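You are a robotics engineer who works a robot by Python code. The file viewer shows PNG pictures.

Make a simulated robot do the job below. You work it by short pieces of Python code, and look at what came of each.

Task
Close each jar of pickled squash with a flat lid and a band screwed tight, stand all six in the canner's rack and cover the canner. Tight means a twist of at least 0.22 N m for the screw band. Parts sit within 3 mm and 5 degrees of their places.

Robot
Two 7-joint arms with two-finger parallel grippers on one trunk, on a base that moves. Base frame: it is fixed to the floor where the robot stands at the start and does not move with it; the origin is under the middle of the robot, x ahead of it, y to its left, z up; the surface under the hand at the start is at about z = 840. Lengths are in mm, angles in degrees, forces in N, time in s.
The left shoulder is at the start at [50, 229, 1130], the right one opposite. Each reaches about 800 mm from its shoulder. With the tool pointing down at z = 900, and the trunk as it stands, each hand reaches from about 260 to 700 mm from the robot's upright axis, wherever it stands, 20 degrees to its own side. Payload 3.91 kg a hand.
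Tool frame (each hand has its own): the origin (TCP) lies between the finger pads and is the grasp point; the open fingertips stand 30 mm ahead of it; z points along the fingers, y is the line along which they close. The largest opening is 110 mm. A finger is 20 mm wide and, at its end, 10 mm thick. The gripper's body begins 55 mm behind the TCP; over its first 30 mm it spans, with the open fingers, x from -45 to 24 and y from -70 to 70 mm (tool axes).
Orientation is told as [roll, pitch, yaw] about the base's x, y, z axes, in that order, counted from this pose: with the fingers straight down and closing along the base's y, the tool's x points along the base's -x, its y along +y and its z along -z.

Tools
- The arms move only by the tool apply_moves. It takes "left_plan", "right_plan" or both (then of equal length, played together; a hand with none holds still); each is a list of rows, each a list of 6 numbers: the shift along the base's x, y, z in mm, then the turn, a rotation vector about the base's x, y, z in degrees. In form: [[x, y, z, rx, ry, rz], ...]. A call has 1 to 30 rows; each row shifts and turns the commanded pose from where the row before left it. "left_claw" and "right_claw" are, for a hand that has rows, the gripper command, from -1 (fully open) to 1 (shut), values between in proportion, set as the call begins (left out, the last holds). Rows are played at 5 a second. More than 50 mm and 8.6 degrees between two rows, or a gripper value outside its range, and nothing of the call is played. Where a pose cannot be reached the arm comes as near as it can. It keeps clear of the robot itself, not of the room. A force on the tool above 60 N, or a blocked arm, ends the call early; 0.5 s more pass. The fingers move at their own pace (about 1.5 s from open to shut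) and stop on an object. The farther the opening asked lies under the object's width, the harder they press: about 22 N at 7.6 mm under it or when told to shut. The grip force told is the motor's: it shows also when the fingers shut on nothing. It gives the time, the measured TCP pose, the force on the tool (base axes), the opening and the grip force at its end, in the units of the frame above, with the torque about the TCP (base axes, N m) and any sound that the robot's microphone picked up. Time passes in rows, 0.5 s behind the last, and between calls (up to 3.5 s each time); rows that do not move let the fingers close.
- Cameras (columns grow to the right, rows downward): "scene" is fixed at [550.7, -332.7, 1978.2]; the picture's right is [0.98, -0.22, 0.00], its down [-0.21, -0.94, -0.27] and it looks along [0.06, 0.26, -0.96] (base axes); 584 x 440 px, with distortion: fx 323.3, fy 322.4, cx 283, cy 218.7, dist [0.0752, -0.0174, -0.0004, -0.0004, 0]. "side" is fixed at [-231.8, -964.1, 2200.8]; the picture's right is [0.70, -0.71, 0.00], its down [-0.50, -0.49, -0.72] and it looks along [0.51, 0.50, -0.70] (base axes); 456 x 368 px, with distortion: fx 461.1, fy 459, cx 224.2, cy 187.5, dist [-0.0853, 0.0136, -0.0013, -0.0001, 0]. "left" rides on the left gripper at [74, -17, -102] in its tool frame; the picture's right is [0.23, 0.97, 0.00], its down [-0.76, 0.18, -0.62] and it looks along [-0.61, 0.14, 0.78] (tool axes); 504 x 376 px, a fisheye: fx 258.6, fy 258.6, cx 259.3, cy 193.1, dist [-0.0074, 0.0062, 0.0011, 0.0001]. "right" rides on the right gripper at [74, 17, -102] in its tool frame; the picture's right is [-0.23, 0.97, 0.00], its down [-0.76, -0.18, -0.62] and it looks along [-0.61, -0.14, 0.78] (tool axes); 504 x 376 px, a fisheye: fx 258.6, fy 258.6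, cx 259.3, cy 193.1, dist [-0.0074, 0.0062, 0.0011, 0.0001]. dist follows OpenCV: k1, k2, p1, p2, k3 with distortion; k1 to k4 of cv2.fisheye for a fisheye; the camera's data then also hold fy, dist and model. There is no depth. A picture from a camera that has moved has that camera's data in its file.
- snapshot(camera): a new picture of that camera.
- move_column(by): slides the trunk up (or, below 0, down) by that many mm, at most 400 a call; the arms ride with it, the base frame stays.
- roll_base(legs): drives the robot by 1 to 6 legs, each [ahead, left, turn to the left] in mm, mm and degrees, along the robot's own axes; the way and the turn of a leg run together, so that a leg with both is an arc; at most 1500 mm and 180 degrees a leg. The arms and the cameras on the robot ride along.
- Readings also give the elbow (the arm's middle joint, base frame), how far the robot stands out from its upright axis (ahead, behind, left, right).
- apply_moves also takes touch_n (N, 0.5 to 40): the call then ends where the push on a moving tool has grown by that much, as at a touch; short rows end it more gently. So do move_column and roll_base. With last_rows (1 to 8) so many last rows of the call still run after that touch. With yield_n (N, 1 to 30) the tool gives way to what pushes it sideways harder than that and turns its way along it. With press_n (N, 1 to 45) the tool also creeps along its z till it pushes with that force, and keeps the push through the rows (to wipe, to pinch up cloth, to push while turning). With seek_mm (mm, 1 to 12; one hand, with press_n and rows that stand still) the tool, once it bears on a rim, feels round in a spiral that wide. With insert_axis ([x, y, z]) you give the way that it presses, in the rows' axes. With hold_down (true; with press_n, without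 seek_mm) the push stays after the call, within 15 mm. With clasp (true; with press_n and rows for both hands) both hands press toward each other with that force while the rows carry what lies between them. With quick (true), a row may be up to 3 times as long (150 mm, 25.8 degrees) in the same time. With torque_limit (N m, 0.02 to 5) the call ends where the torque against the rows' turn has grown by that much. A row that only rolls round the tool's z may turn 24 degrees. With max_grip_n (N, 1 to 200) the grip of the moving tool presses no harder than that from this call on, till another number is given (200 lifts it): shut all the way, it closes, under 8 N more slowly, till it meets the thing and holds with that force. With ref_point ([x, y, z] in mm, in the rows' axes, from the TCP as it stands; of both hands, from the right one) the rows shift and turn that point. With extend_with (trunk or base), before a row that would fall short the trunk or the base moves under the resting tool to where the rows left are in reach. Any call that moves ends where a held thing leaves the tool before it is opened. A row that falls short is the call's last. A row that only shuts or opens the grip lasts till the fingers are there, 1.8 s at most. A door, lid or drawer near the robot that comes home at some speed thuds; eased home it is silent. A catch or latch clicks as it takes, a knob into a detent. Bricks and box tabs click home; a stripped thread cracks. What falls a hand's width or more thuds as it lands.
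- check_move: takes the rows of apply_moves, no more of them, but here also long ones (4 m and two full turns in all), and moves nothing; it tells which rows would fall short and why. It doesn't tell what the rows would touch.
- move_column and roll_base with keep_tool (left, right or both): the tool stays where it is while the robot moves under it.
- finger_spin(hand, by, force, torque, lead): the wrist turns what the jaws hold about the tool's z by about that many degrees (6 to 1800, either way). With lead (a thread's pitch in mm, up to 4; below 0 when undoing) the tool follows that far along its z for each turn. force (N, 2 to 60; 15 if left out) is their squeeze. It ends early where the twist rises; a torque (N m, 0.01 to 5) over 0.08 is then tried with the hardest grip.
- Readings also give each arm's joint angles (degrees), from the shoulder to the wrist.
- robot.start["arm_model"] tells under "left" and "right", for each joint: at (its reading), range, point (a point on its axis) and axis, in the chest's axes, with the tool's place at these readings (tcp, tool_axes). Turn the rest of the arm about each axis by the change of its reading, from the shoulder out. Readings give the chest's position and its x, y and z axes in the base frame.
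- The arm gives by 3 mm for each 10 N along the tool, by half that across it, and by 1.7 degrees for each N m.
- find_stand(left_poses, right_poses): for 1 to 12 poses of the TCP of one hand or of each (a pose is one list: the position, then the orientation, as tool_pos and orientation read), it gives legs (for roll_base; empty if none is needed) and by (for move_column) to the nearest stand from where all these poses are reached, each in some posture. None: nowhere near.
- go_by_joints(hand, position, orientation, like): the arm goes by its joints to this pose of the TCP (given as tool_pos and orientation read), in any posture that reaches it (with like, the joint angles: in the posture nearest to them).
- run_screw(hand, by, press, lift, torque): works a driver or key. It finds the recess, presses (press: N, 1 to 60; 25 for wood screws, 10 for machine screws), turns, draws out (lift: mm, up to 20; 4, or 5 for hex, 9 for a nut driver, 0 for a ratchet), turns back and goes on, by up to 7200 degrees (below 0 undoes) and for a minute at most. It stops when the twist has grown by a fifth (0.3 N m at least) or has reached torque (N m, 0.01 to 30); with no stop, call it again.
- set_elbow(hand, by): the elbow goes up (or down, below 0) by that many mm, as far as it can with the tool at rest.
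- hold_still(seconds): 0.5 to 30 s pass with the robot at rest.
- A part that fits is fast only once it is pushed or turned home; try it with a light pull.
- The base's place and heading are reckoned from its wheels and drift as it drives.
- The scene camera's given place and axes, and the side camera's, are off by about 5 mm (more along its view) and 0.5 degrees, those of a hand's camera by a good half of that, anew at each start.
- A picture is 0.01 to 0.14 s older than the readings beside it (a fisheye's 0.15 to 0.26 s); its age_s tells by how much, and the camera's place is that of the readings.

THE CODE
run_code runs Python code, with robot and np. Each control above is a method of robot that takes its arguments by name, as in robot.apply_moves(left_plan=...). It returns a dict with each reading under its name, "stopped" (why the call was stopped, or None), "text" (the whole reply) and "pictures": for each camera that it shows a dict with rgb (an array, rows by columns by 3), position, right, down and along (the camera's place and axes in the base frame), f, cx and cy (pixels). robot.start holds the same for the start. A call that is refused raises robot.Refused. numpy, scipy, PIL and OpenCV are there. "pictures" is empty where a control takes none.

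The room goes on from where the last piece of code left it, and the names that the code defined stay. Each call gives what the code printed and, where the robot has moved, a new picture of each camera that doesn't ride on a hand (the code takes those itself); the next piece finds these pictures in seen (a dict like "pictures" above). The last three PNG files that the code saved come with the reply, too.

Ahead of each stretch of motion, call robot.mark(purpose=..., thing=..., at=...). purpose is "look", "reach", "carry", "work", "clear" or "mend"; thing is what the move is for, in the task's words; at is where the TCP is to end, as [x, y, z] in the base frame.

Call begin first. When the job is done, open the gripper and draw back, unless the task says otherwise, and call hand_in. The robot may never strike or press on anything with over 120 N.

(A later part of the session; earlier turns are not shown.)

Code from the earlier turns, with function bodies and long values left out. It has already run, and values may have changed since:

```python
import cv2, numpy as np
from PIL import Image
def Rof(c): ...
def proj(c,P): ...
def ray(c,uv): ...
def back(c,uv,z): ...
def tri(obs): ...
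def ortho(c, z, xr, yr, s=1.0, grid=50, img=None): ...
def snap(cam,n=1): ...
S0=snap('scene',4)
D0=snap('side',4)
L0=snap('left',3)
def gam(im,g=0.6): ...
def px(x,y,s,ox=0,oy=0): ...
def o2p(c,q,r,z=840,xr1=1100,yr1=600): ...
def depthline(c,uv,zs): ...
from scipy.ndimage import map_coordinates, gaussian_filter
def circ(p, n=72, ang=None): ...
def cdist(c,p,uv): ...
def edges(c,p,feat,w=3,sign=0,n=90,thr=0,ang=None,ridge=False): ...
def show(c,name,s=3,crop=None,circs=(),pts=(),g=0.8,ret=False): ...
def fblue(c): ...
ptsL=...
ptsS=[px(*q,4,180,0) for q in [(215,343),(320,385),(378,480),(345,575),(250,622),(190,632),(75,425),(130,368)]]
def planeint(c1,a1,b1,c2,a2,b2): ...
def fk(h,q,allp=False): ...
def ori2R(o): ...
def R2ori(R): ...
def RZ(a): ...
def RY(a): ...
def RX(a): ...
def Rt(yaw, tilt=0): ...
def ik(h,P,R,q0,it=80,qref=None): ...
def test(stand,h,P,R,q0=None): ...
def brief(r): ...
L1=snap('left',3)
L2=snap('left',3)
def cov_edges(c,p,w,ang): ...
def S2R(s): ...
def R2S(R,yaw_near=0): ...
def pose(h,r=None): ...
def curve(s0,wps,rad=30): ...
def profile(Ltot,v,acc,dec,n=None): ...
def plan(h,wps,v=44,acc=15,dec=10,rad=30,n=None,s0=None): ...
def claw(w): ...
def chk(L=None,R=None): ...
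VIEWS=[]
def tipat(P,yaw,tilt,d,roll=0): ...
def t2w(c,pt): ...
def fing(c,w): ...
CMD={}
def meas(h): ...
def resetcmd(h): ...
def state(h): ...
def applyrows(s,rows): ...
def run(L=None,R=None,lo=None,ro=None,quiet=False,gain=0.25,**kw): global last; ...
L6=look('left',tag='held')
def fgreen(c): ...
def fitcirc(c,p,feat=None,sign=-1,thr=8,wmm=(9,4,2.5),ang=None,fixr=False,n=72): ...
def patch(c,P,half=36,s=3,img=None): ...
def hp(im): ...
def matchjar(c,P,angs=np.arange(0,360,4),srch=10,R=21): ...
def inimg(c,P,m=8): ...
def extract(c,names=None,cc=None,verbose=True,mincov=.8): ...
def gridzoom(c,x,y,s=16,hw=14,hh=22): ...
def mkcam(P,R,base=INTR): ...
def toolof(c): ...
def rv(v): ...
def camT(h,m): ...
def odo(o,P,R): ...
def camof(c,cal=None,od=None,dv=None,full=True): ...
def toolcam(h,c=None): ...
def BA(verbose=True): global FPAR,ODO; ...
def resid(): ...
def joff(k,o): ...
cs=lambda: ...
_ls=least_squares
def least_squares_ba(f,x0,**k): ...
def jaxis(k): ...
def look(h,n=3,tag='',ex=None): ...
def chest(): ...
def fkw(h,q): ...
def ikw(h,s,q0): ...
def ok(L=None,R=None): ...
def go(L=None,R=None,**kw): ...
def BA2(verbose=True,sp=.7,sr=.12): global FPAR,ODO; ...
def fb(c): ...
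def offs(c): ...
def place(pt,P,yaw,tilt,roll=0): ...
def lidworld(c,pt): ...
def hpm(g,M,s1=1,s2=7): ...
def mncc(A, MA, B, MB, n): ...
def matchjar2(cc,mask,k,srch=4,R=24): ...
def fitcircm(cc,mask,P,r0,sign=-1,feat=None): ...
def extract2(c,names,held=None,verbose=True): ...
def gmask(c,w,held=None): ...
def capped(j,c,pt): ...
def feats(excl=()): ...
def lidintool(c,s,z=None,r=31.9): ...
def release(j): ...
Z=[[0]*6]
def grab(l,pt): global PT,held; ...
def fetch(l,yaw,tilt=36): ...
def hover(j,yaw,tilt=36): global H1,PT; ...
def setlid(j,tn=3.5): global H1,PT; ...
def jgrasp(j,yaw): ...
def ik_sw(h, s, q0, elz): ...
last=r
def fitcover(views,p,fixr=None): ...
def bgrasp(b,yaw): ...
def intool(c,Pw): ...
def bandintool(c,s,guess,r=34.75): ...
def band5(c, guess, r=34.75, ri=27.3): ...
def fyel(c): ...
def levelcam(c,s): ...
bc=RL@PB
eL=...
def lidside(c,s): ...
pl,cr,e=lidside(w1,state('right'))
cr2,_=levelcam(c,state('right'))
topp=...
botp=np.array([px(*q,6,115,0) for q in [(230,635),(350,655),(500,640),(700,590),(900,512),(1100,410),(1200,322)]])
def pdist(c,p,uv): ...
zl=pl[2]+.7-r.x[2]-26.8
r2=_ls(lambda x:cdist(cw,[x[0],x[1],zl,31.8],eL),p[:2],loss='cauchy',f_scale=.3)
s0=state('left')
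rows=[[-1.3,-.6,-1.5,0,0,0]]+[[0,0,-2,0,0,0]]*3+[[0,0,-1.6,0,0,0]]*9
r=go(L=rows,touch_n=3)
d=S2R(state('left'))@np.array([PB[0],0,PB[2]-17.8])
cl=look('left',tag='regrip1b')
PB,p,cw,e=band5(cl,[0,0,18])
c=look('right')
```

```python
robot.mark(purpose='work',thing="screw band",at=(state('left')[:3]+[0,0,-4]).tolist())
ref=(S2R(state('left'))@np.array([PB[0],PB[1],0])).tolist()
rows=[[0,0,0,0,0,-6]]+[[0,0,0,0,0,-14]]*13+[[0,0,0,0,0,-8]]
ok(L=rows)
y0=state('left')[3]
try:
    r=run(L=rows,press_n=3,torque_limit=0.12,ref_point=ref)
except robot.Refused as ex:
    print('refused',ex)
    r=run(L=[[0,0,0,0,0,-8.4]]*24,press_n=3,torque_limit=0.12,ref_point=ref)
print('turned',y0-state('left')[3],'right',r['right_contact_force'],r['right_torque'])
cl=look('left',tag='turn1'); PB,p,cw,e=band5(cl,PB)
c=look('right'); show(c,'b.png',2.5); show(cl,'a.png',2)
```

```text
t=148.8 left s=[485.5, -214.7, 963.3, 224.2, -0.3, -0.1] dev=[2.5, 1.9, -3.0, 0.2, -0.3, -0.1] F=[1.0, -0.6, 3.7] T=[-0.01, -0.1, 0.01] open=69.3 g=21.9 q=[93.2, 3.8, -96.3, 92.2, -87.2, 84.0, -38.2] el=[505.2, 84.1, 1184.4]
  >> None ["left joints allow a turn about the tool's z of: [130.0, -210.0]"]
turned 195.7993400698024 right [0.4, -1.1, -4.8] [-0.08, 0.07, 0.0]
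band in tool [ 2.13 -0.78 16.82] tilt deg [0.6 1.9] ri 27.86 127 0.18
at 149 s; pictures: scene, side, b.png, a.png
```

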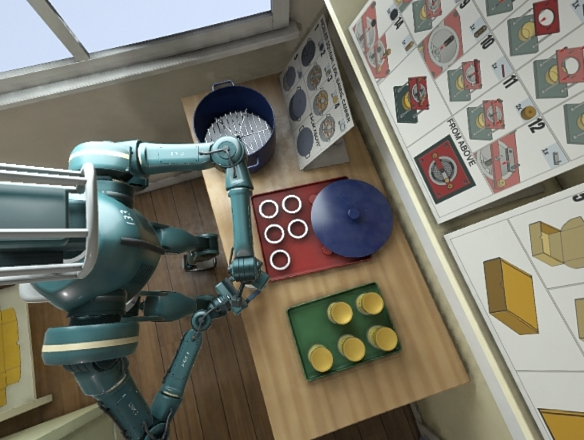

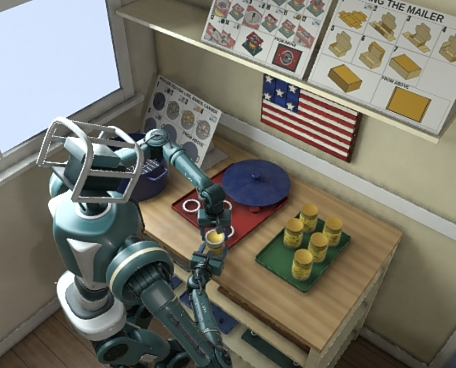

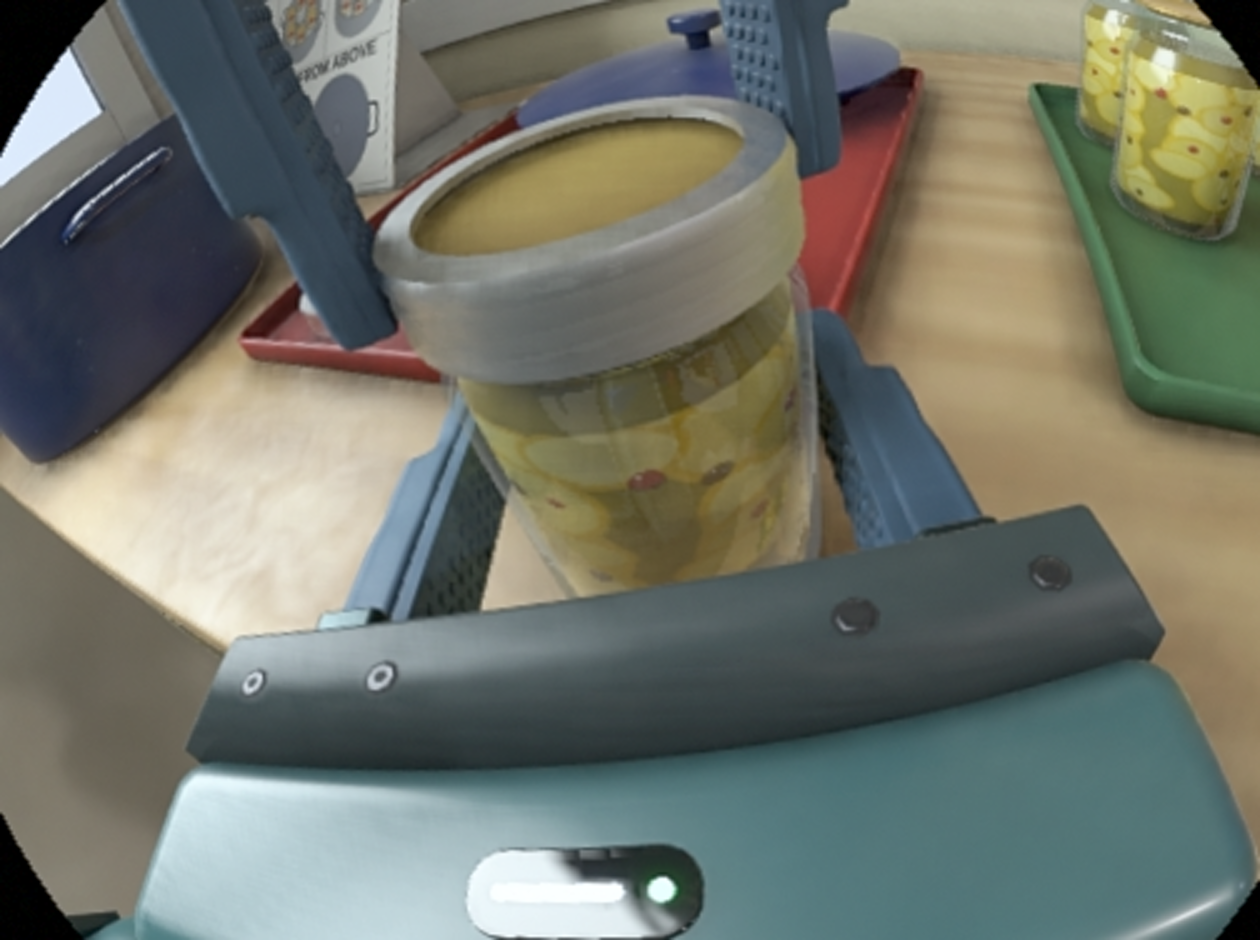

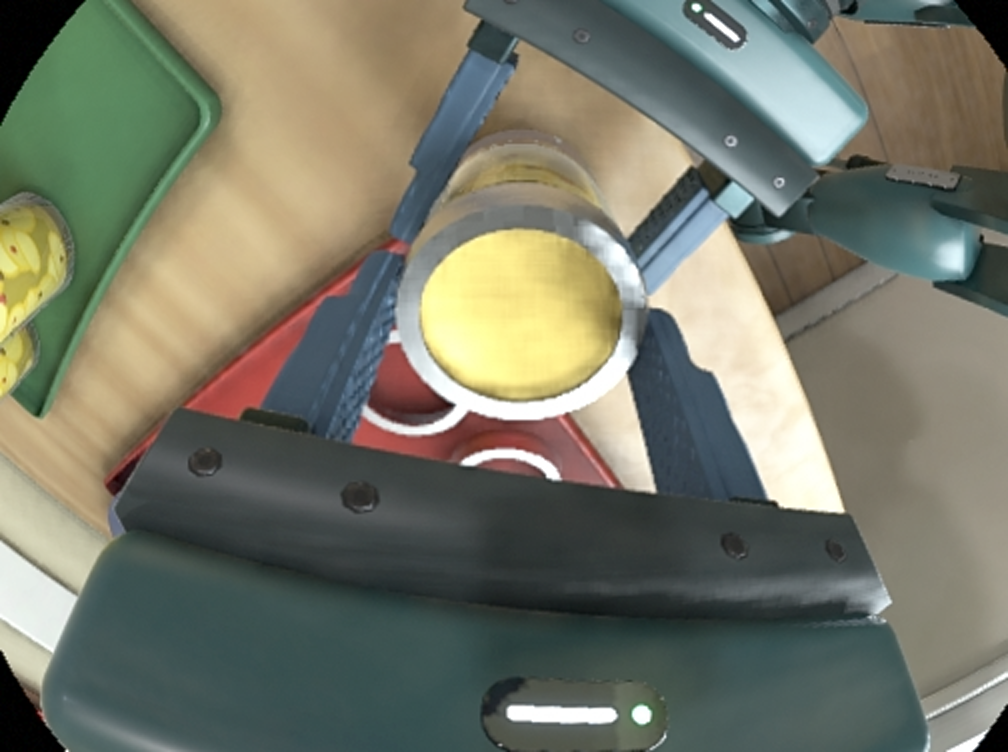

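```python
ref=(S2R(state('left'))@np.array([1.08,0,0])).tolist()
rows=[[0,0,0,0,0,-6]]+[[0,0,0,0,0,-9]]*12+[[0,0,0,0,0,-6]]
r=go(L=rows,press_n=3,torque_limit=0.12,ref_point=ref)
print('turned',y0-state('left')[3],'right',r['right_contact_force'],r['right_torque'])
cl=look('left',tag='turn2'); PB,p,cw,e=band5(cl,[1,0,17.7])
c=look('right'); show(c,'b.png',2.5)
```

```text
t=151.9 left s=[484.1, -217.3, 962.3, 104.6, -0.2, -0.1] dev=[-1.4, -2.6, -1.0, 0.4, 0.1, -0.0] F=[0.4, -0.3, 1.1] T=[0.0, -0.01, 0.05] open=69.3 g=21.7 q=[91.5, 3.8, -94.8, 92.0, -88.8, 85.1, -157.8] el=[504.1, 80.4, 1175.2]
  >> None ["left joints allow a turn about the tool's z of: [10.0, -330.0]"]
turned 315.3993400698024 right [-1.0, -0.2, -3.3] [-0.03, 0.02, -0.02]
band in tool [ 1.15  0.03 17.66] tilt deg [-0.  -0.2] ri 28.02 138 0.13
at 152 s; pictures: scene, side, b.png
```

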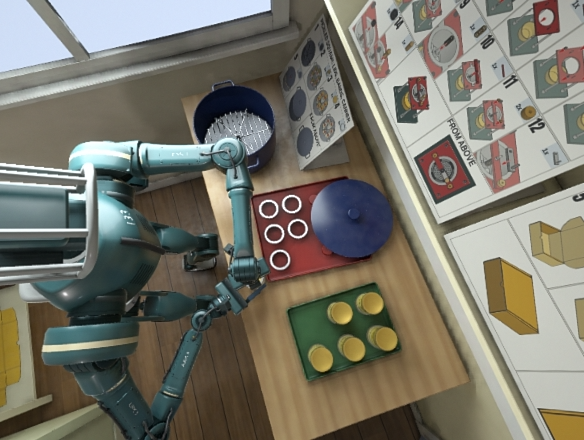

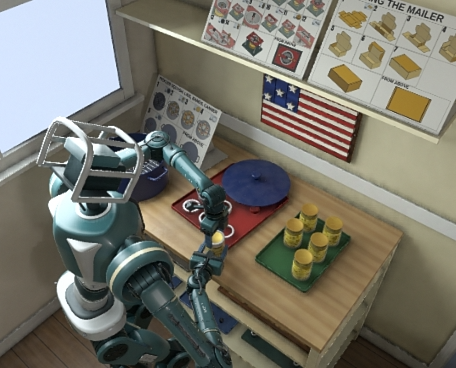

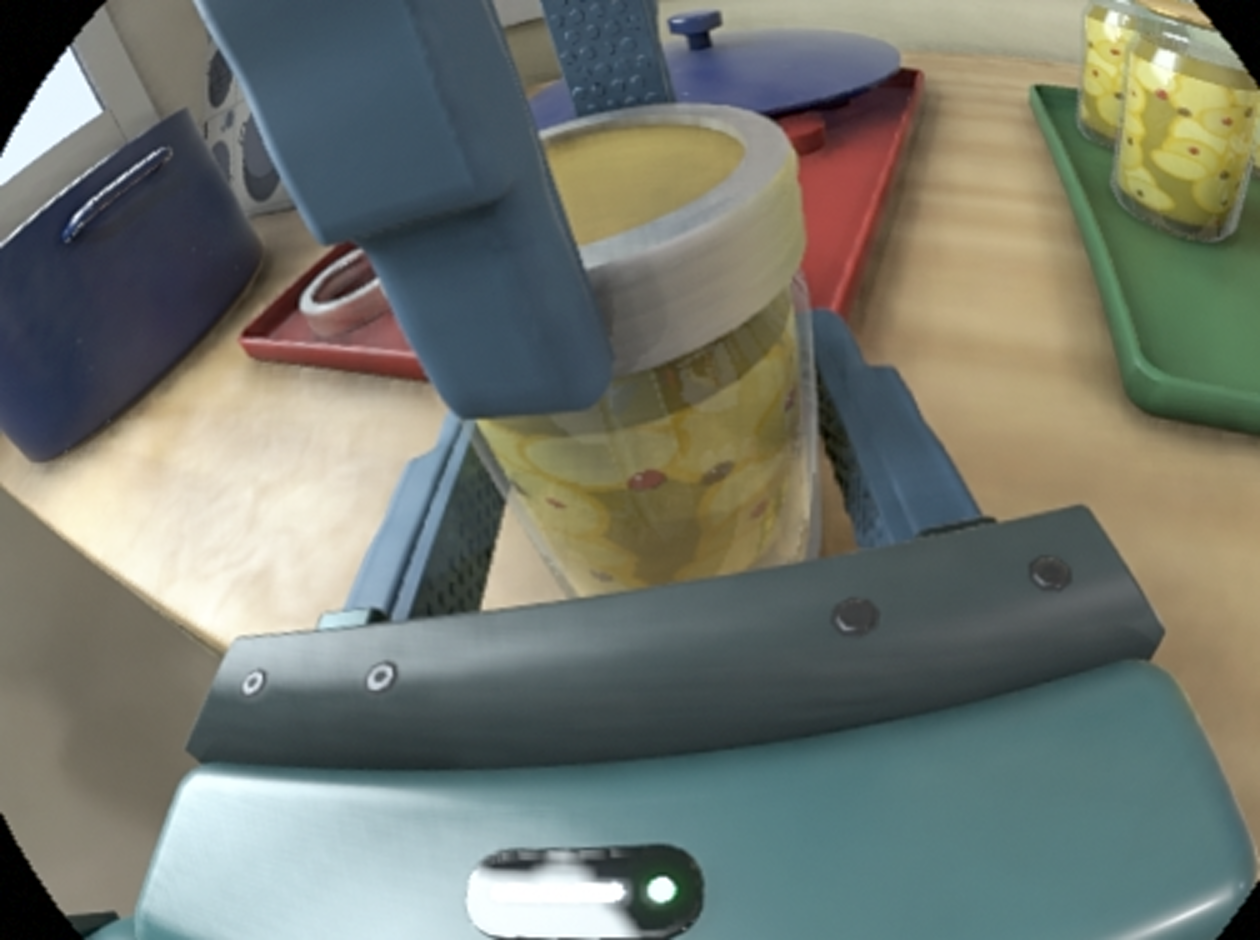

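```python
d=S2R(state('left'))@np.array([PB[0],PB[1],0])
go(L=[[*d,0,0,0],[0,0,0,0,0,12]]+[[0,0,0,0,0,22]]*5+[[0,0,0,0,0,12]],lo=78)
go(L=Z*2,lo=0)
cl=look('left',tag='regrip2'); PB,p,cw,e=band5(cl,[0,0,17.7])
y1=state('left')[3]
ref=(S2R(state('left'))@np.array([PB[0],PB[1],0])).tolist()
r=go(L=[[0,0,0,0,0,-4]]*26,press_n=3,torque_limit=0.15,ref_point=ref)
print('turned',y1-state('left')[3],'right',r['right_contact_force'],r['right_torque'])
c=look('right'); show(c,'b.png',2.5)
```

```text
t=154.1 left s=[484.0, -215.7, 961.7, 238.4, -0.1, -0.2] dev=[0.2, 0.5, -0.6, -0.2, 0.1, -0.1] F=[0.2, 0.5, 0.8] T=[0.01, -0.01, 0.02] open=77.9 g=0.1 q=[91.9, 3.8, -95.2, 91.8, -88.1, 85.1, -24.1] el=[504.0, 80.5, 1177.7]
  >> None ["left joints allow a turn about the tool's z of: [140.0, -220.0]"]
t=155.1 left s=[483.9, -215.7, 961.6, 238.6, -0.2, -0.3] dev=[0.1, 0.5, -0.7, 0.0, 0.0, -0.2] F=[0.5, 0.5, -0.9] T=[-0.03, 0.1, -0.03] open=71.1 g=22.0 q=[91.9, 3.8, -95.2, 91.9, -88.1, 85.1, -23.9] el=[505.5, 80.7, 1177.5]
  >> None ["left joints allow a turn about the tool's z of: [140.0, -220.0]"]
band in tool [ 1.63 -0.8  16.48] tilt deg [1.3 1.9] ri 27.8 112 0.22
t=158.3 left s=[486.0, -216.5, 961.2, 190.5, 0.1, -0.5] dev=[2.2, -0.3, -1.1, 55.9, 0.3, -0.4] F=[0.8, 0.0, -0.3] T=[-0.04, 0.05, -0.23] open=71.1 g=21.5 q=[91.3, 3.7, -94.8, 91.6, -88.6, 85.6, -72.1] el=[502.0, 82.8, 1175.6]
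  >> stopped in row 14 (left hand): the torque grew by the amount asked; the commanded pose is now the measured one ["left joints allow a turn about the tool's z of: [100.0, -240.0]", 'stopped in row 14 (left hand): the torque grew by the amount asked; the commanded pose is now the measured one']
turned 48.10000000000002 right [-0.7, -0.9, -5.2] [-0.01, -0.03, 0.18]
at 158 s; pictures: scene, side, b.png
```

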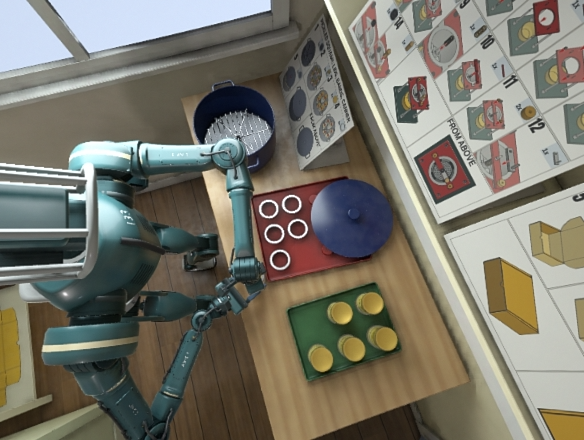

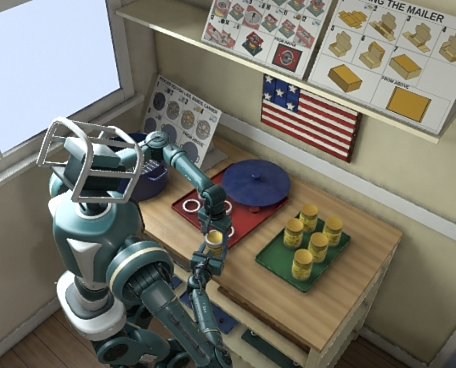

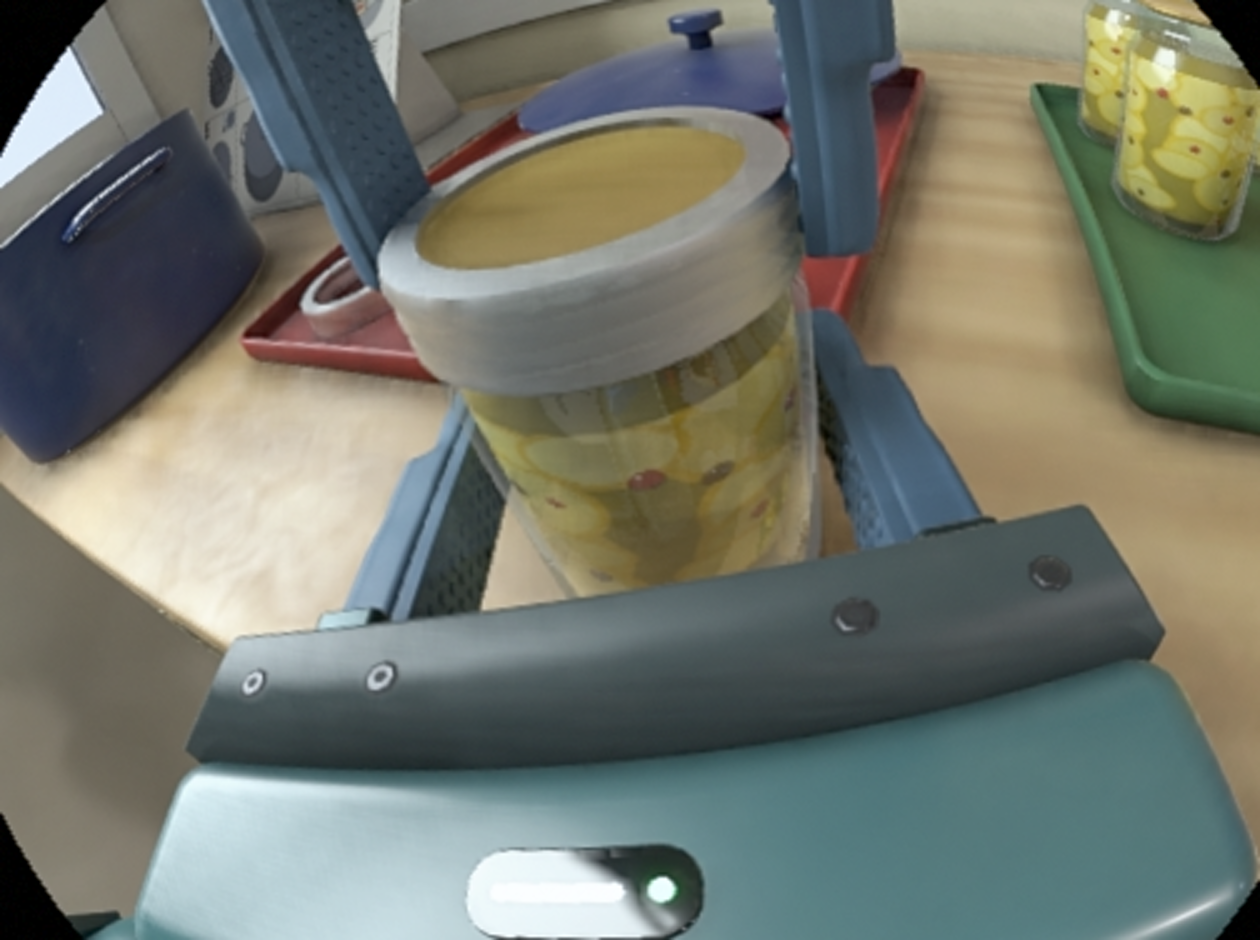

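```python
def tw(r): print('yaw',meas('left')[3].round(1),'Tz left',r['left_torque'][2],'right',r['right_torque'][2],'F',r['left_contact_force'],r['right_contact_force'],'open',r['left_opening'])
for i in range(5):
    r=go(L=[[0,0,0,0,0,-1.5]]*2+Z*2,quiet=True); tw(r)
    if r['left_torque'][2]>0.33: break
```

```text
>> None ["left joints allow a turn about the tool's z of: [90.0, -250.0]"]
yaw 188.6 Tz left 0.39 right -0.32 F [-0.8, 0.1, 0.1] [0.7, -0.4, -2.7] open 71.1
at 159 s; pictures: scene, side
```

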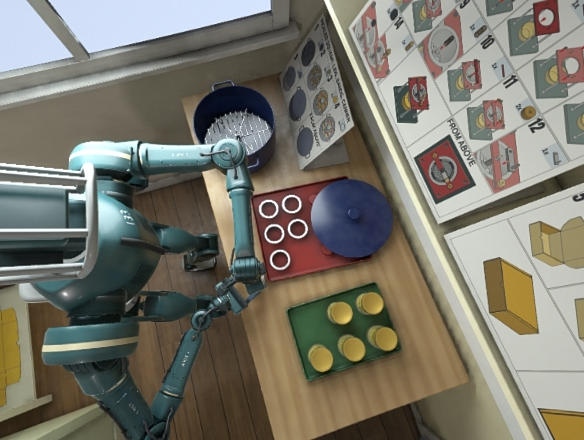

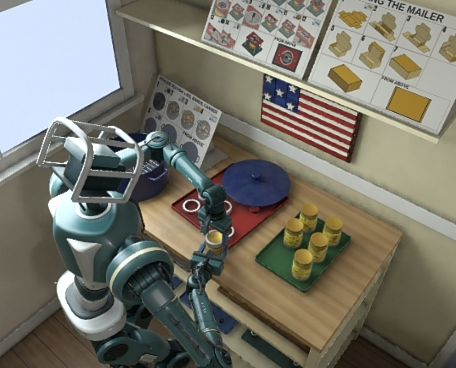

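```python
C0,C1,C2=camof(L0),camof(L1),camof(L2); CS=camof(S0)
def fbr(c): return gaussian_filter(c['rgb'].astype(float).mean(2),.5)
E=[(C0,np.array(ptsL)),(C1,np.array([px(*q,2.5) for q in [(1125,89),(1200,118),(1040,108),(970,175),(930,265),(918,350),(935,430),(985,488),(1050,504),(1130,478),(1200,425)]])),
   (C2,np.array([px(*q,2.5) for q in [(1215,38),(1160,80),(1120,160),(1098,250),(1100,335),(1125,395),(1165,423),(1210,428),(1250,410)]])),(CS,np.array(ptsS))]
r=_ls(lambda p:np.concatenate([pdist(c_,p,e) for c_,e in E]),[527,306,990,135],diff_step=1e-4); p=r.x; print(p,r.fun.round(1))
for w in (2.5,1.8):
    E=[(cc,edges(cc,p,fbr(cc),w,1,thr=0,ang=ang,ridge=True)) for cc,ang in((C0,np.arange(20,330,4)),(C1,np.r_[np.arange(-70,50,4),np.arange(130,290,4)]),(C2,np.arange(-150,20,4)),(CS,np.arange(-110,130,4)))]
    r=_ls(lambda p:np.concatenate([cdist(c_,p,e) for c_,e in E]),p,loss='cauchy',f_scale=.6); p=r.x
print(p,[len(e) for _,e in E],np.median(np.abs(r.fun))); CAN=p.copy()
show(C1,'a.png',7,(330,20,504,210),[CAN],E[1][1],g=.7)
ims=[ortho(cc,880,(380,680),(160,460),2.4,grid=50) for cc in (C0,C1,C2,CS)]
Image.fromarray(gam(np.vstack([np.hstack(ims[:2]),np.hstack(ims[2:])]),.8)).save('b.png')
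```

```text
[528.58687189 309.61285349 990.72141214 136.69457586] [1.  1.2 0.1 1.6 0.8 0.6 0.6 1.  0.9 0.1 0.7 2.9 2.1 1.7 0.3 0.9 0.7 0.6
 0.8 1.1 0.6 0.4 0.2 1.4 0.9 0.4 0.1 0.1 1.3 0.5 0.6 1.2 0.9 1.1 1.3 0.3
 1.  0.1]
[530.96775482 315.50520604 987.87030252 138.49936145] [56, 50, 31, 41] 0.9503631625658358
at 159 s; pictures: a.png, b.png
```

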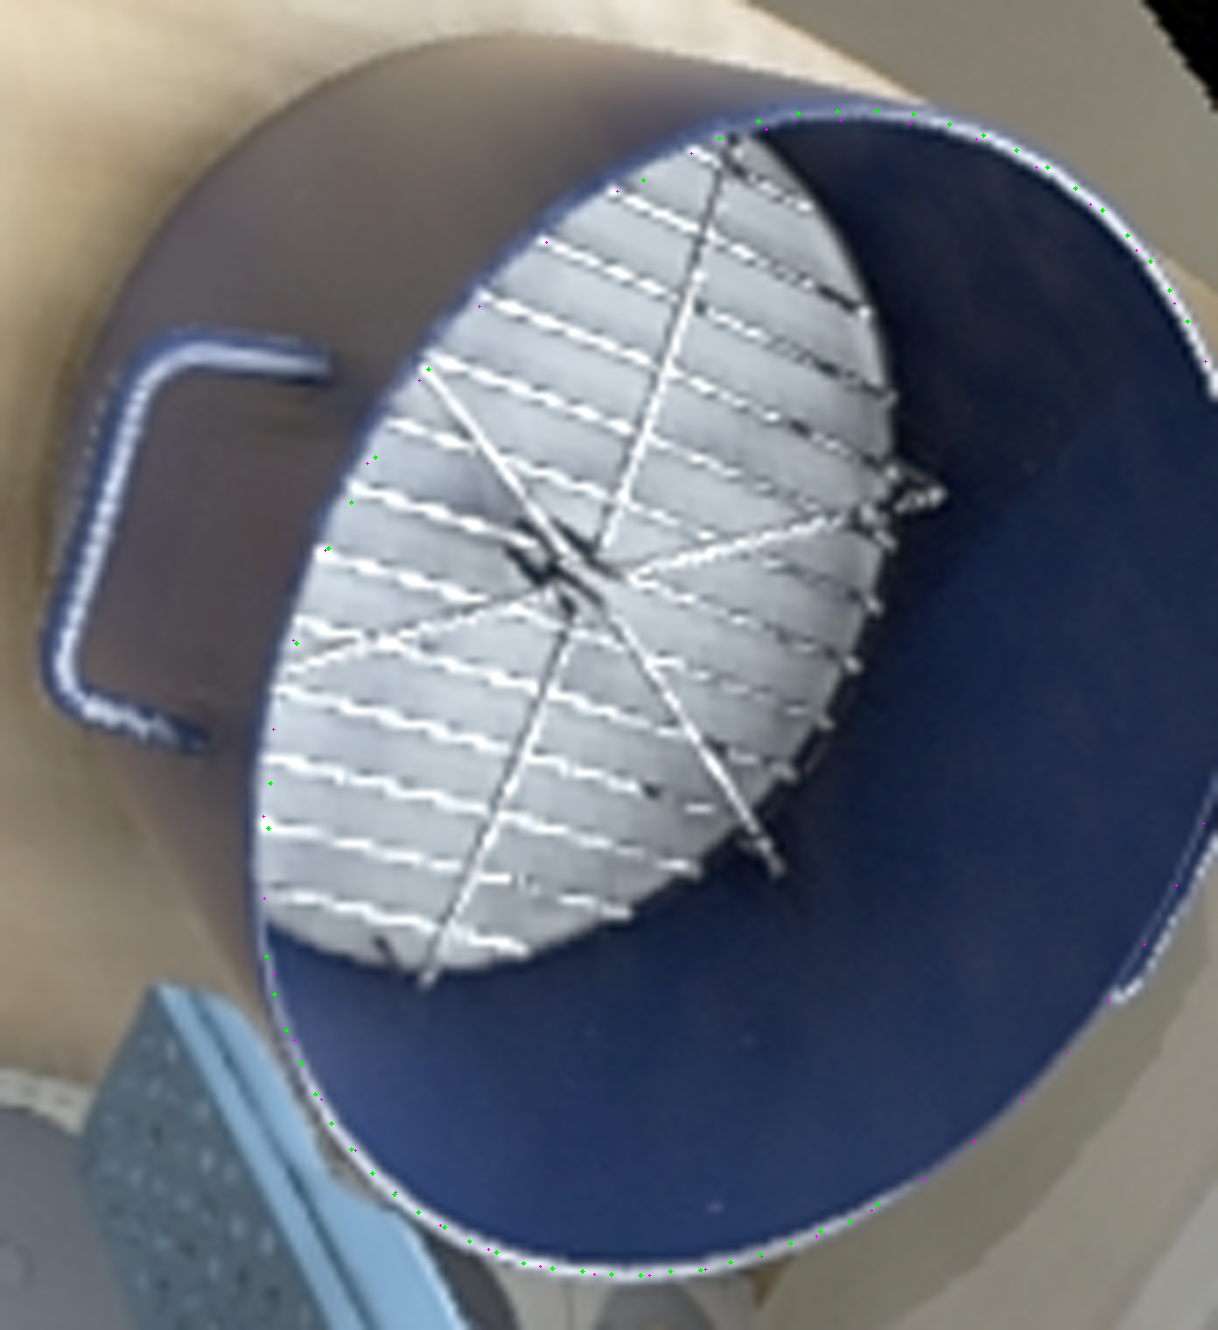

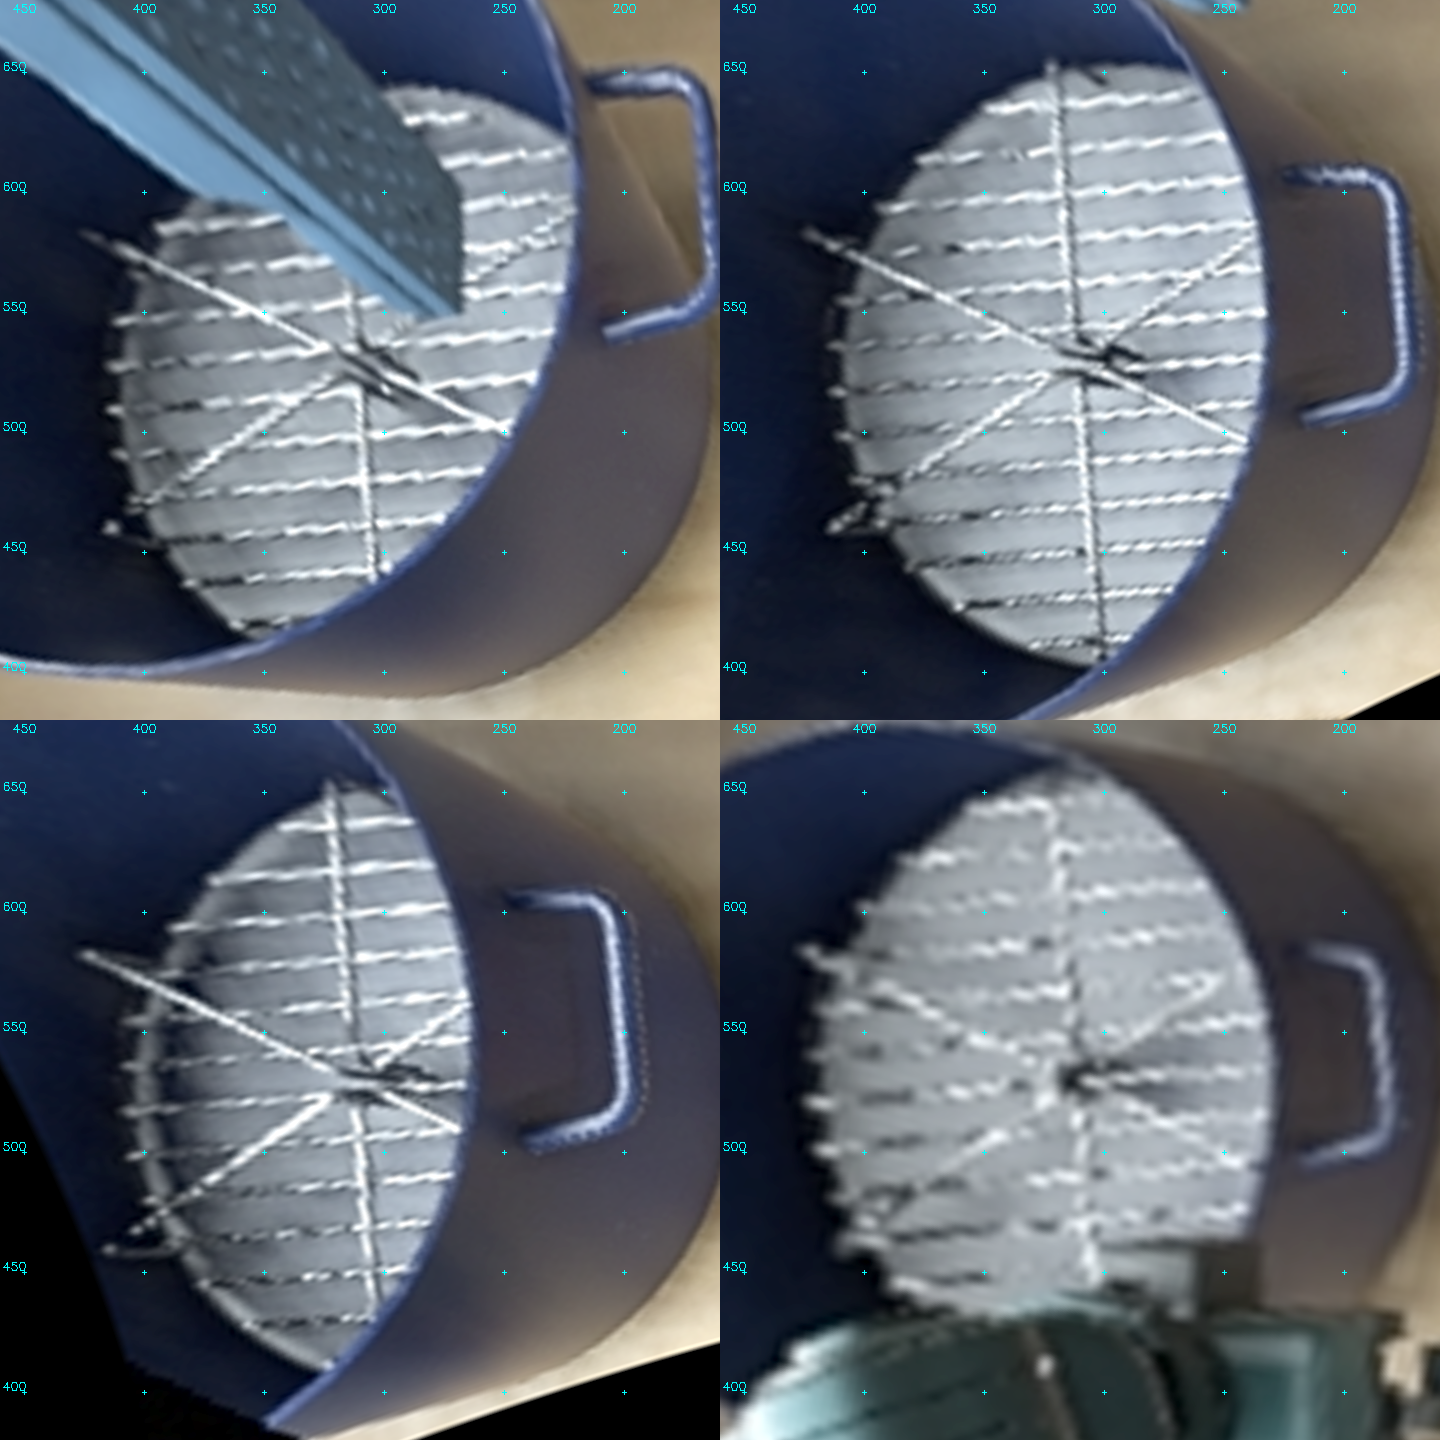

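```python
s4=[v for v in VIEWS if v['tag']=='stand4L'][0]
CD=camof(D0)
A=tri([(CS,px(482,680,4,180,0)),(C2,px(905,386,2.5)),(C1,px(736,409,2.5))]); B=tri([(CS,px(697,505,4,180,0)),(CD,px(568,205,4,80,60))]); Cc=tri([(CS,px(573,55,4,180,0)),(CD,px(317,58,4,80,60))])
print(A,B,Cc); A,B,Cc=A[0],B[0],Cc[0]
ex=(B-Cc); ex[2]=0; Wd=np.linalg.norm(ex); ex/=Wd; ey=A-B; ey-=ex*(ey@ex); Hh=np.linalg.norm(ey); ey/=Hh; O=B-ex*Wd; print(Wd,Hh)
def card(c,u0,u1,v0,v1,s):
    U,V=np.meshgrid(np.arange(u0,u1,1/s),np.arange(v0,v1,1/s)); uv=proj(c,O+U[...,None]*ex+V[...,None]*ey).astype(np.float32)
    return cv2.remap(c['rgb'],uv[...,0],uv[...,1],cv2.INTER_CUBIC)
Image.fromarray(np.vstack([card(camof(v),0,Wd,30,Hh*.6,3.4) for v in (s4,L6,L2)])).save('a.png')
```

```text
(array([732.54715156, 146.97602597, 843.40749568]), [array([-0. ,  0.1]), array([-0., -0.]), array([0.2, 0.2])]) (array([ 878.35126408,  135.64331002, 1111.47127221]), [array([-0.3, -0.3]), array([0.3, 0.1])]) (array([ 893.03284147,  556.64231172, 1104.29621368]), [array([0. , 0.1]), array([-0., -0.])])
421.2549206234722 305.29734213011
at 159 s; pictures: a.png
```

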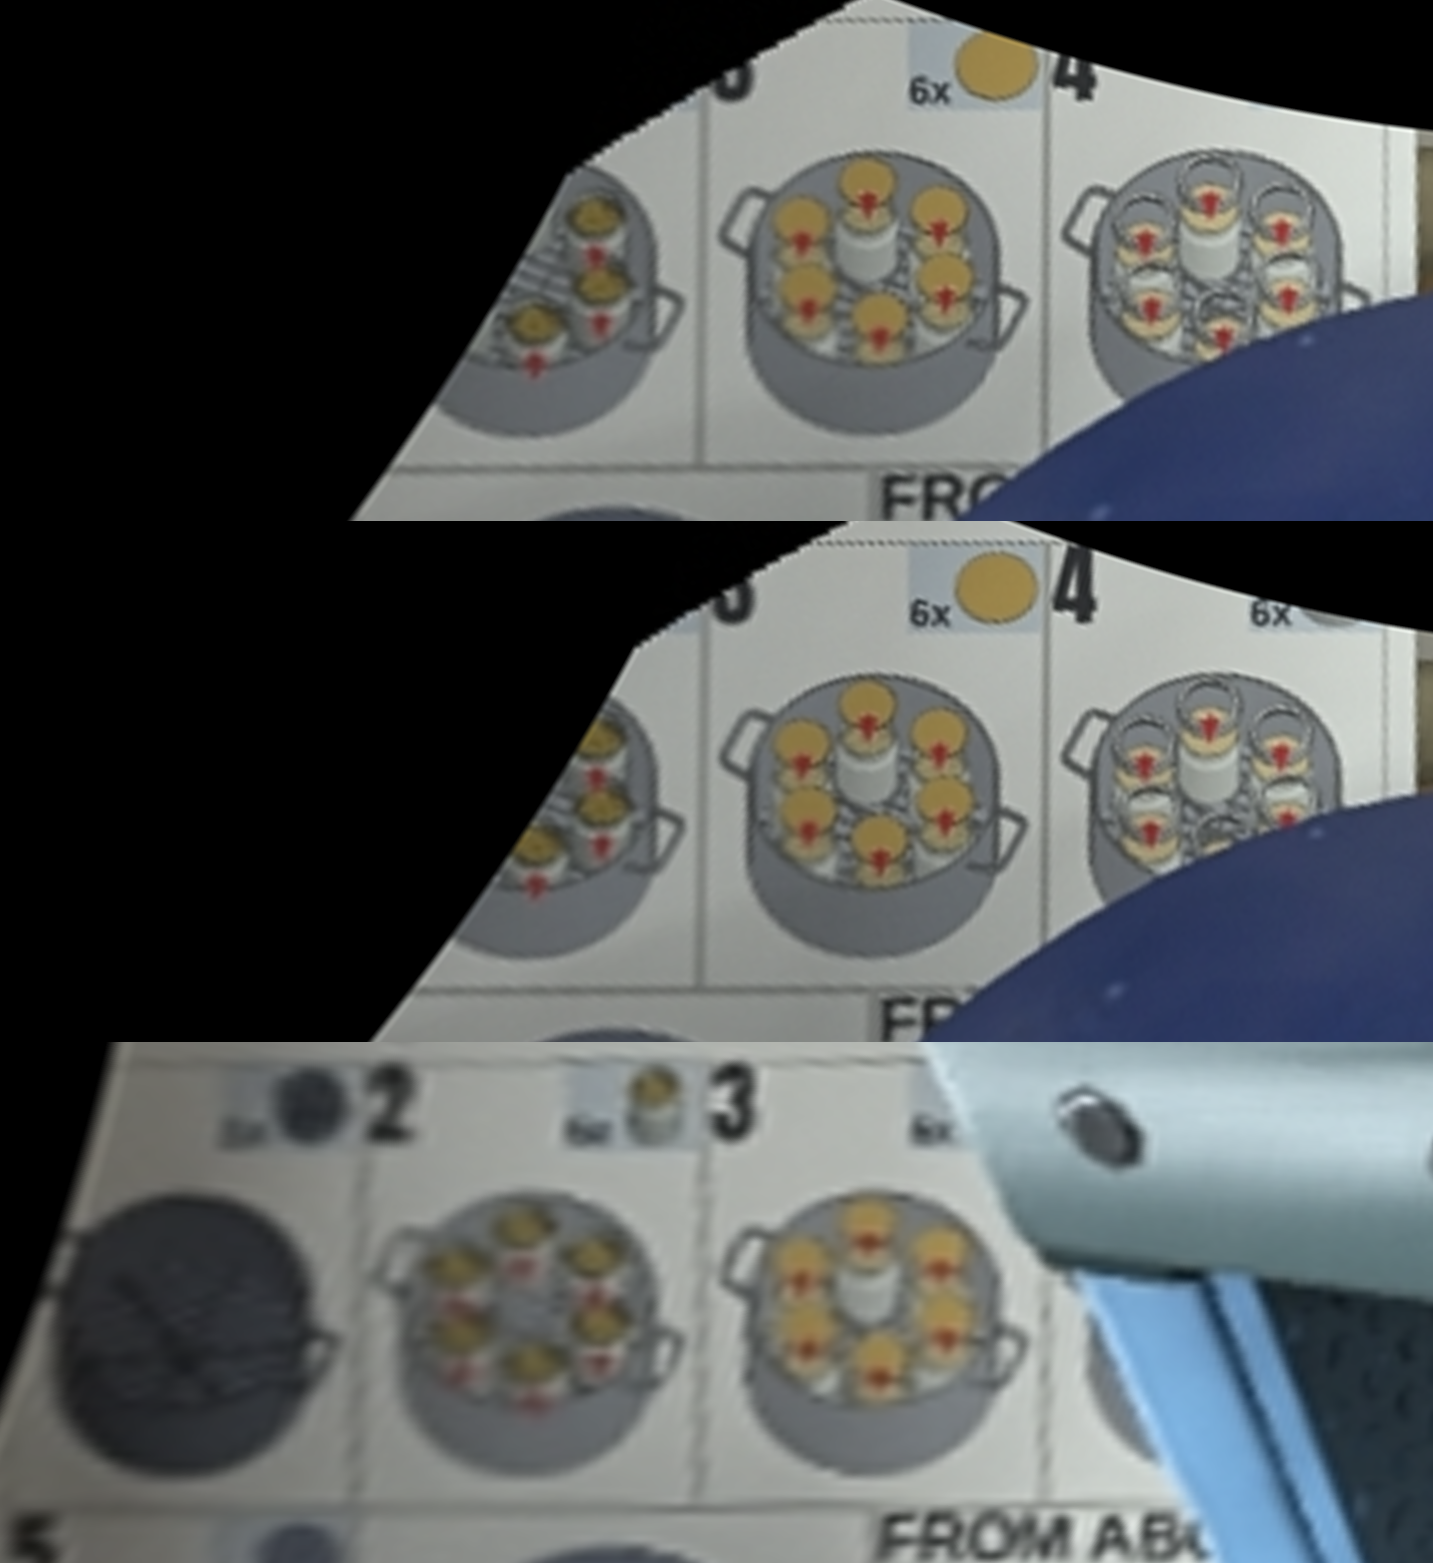

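```python
RC=np.array([528.5,310.2]); RA=4.5; RR=86.6
def slot(k): a=np.radians(RA+30+60*k); return RC+RR*np.array([np.cos(a),np.sin(a)])
def jarapproach(j,yaw,full=True):
    s=state('right'); g=jgrasp(j,yaw); u=np.array([np.cos(np.radians(yaw)),np.sin(np.radians(yaw)),0,0,0,0])
    pre=g-72*u+[0,0,5,0,0,0]; m=s.copy(); m[:2]=[min(505,pre[0]-30),(s[1]+pre[1]*2)/3 if pre[0]<600 else (s[1]+pre[1]*3)/4]; m[2]=904; m[3]=(s[3]+2*yaw)/3
    rows,S=plan('right',[m,pre,g],v=28,acc=8,dec=4,rad=[80,40]); return rows,g
def tocanner(k,yaw):
    s=state('left'); sp=slot(k); tg=place(np.array([PB[0],PB[1],0]),[*sp,1132],yaw,0)
    up=s+[0,0,95,0,0,0]; up[4:]=0; m=np.r_[s[0]+(tg[0]-s[0])*.4,45,1140,s[3]+(yaw-s[3])*.5,0,0]
    rows,S=plan('left',[up,m,tg],v=40,acc=8,dec=7,rad=[45,110]); return rows,tg
resetcmd('left'); CMD['left'][4:]=0; PB=np.array([0.3,0,17.4])
robot.mark(purpose='clear',thing="jar of pickled squash",at=state('right')[:3].tolist())
go(R=Z,ro=86)
rowsL,tg=tocanner(0,214.5); rowsR,g=jarapproach('j01',0); print(len(rowsL),len(rowsR))
robot.mark(purpose='carry',thing="jar of pickled squash",at=[*slot(0),972])
go(L=rowsL+Z*2,R=Z*5+rowsR)
cl=look('left',tag='overslot0'); c=look('right',tag='atj01')
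PB,p,cw,e=band5(cl,[0,0,17.5])
def rackpts(z=880): return [[*(RC+rr*np.array([np.cos(np.radians(RA+60*k)),np.sin(np.radians(RA+60*k))])),z] for k in range(6) for rr in range(10,126,10)]
CL=camof(cl); show(CL,'a.png',2.5,circs=[[*RC,990.7,136.7]],pts=proj(CL,rackpts())); show(c,'b.png',2)
```

```text
t=159.7 right s=[472.8, -221.9, 891.1, 27.8, 80.0, -0.4] dev=[-0.5, -0.7, 1.4, -0.2, 0.0, -0.4] F=[-1.1, 0.2, 0.0] T=[-0.01, 0.02, 0.01] open=86.3 g=0.1 q=[15.1, 51.5, -65.9, 126.9, -47.5, -31.3, -94.8] el=[147.1, -554.5, 972.7]
  >> None ["right joints allow a turn about the tool's z of: [300.0, -120.0]"]
22 17
t=164.7 left s=[598.8, 360.9, 1130.8, 214.1, 0.2, -0.6] dev=[-1.3, 1.5, -1.2, -0.4, 0.2, -0.6] F=[0.2, -0.4, -4.5] T=[0.0, -0.02, 0.0] open=71.1 g=22.1 q=[107.4, 76.8, -83.0, 82.3, -89.4, 114.7, -130.5] el=[331.1, 413.3, 1197.9]
t=164.7 right s=[622.9, -494.3, 896.1, -0.9, 80.2, 0.6] dev=[-0.1, -1.0, 1.0, -0.9, 0.2, 0.6] F=[0.8, -0.6, -0.4] T=[-0.02, 0.0, -0.03] open=86.3 g=0.1 q=[24.6, 58.6, -49.4, 97.6, -42.1, -22.2, -74.9] el=[162.0, -583.8, 1015.4]
  >> None ["left joints allow a turn about the tool's z of: [40.0, -300.0]", "right joints allow a turn about the tool's z of: [310.0, -120.0]"]
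band in tool [ 1.02 -0.13 16.3 ] tilt deg [-0.3 -0.4] ri 27.64 155 0.17
at 165 s; pictures: scene, side, a.png, b.png
```

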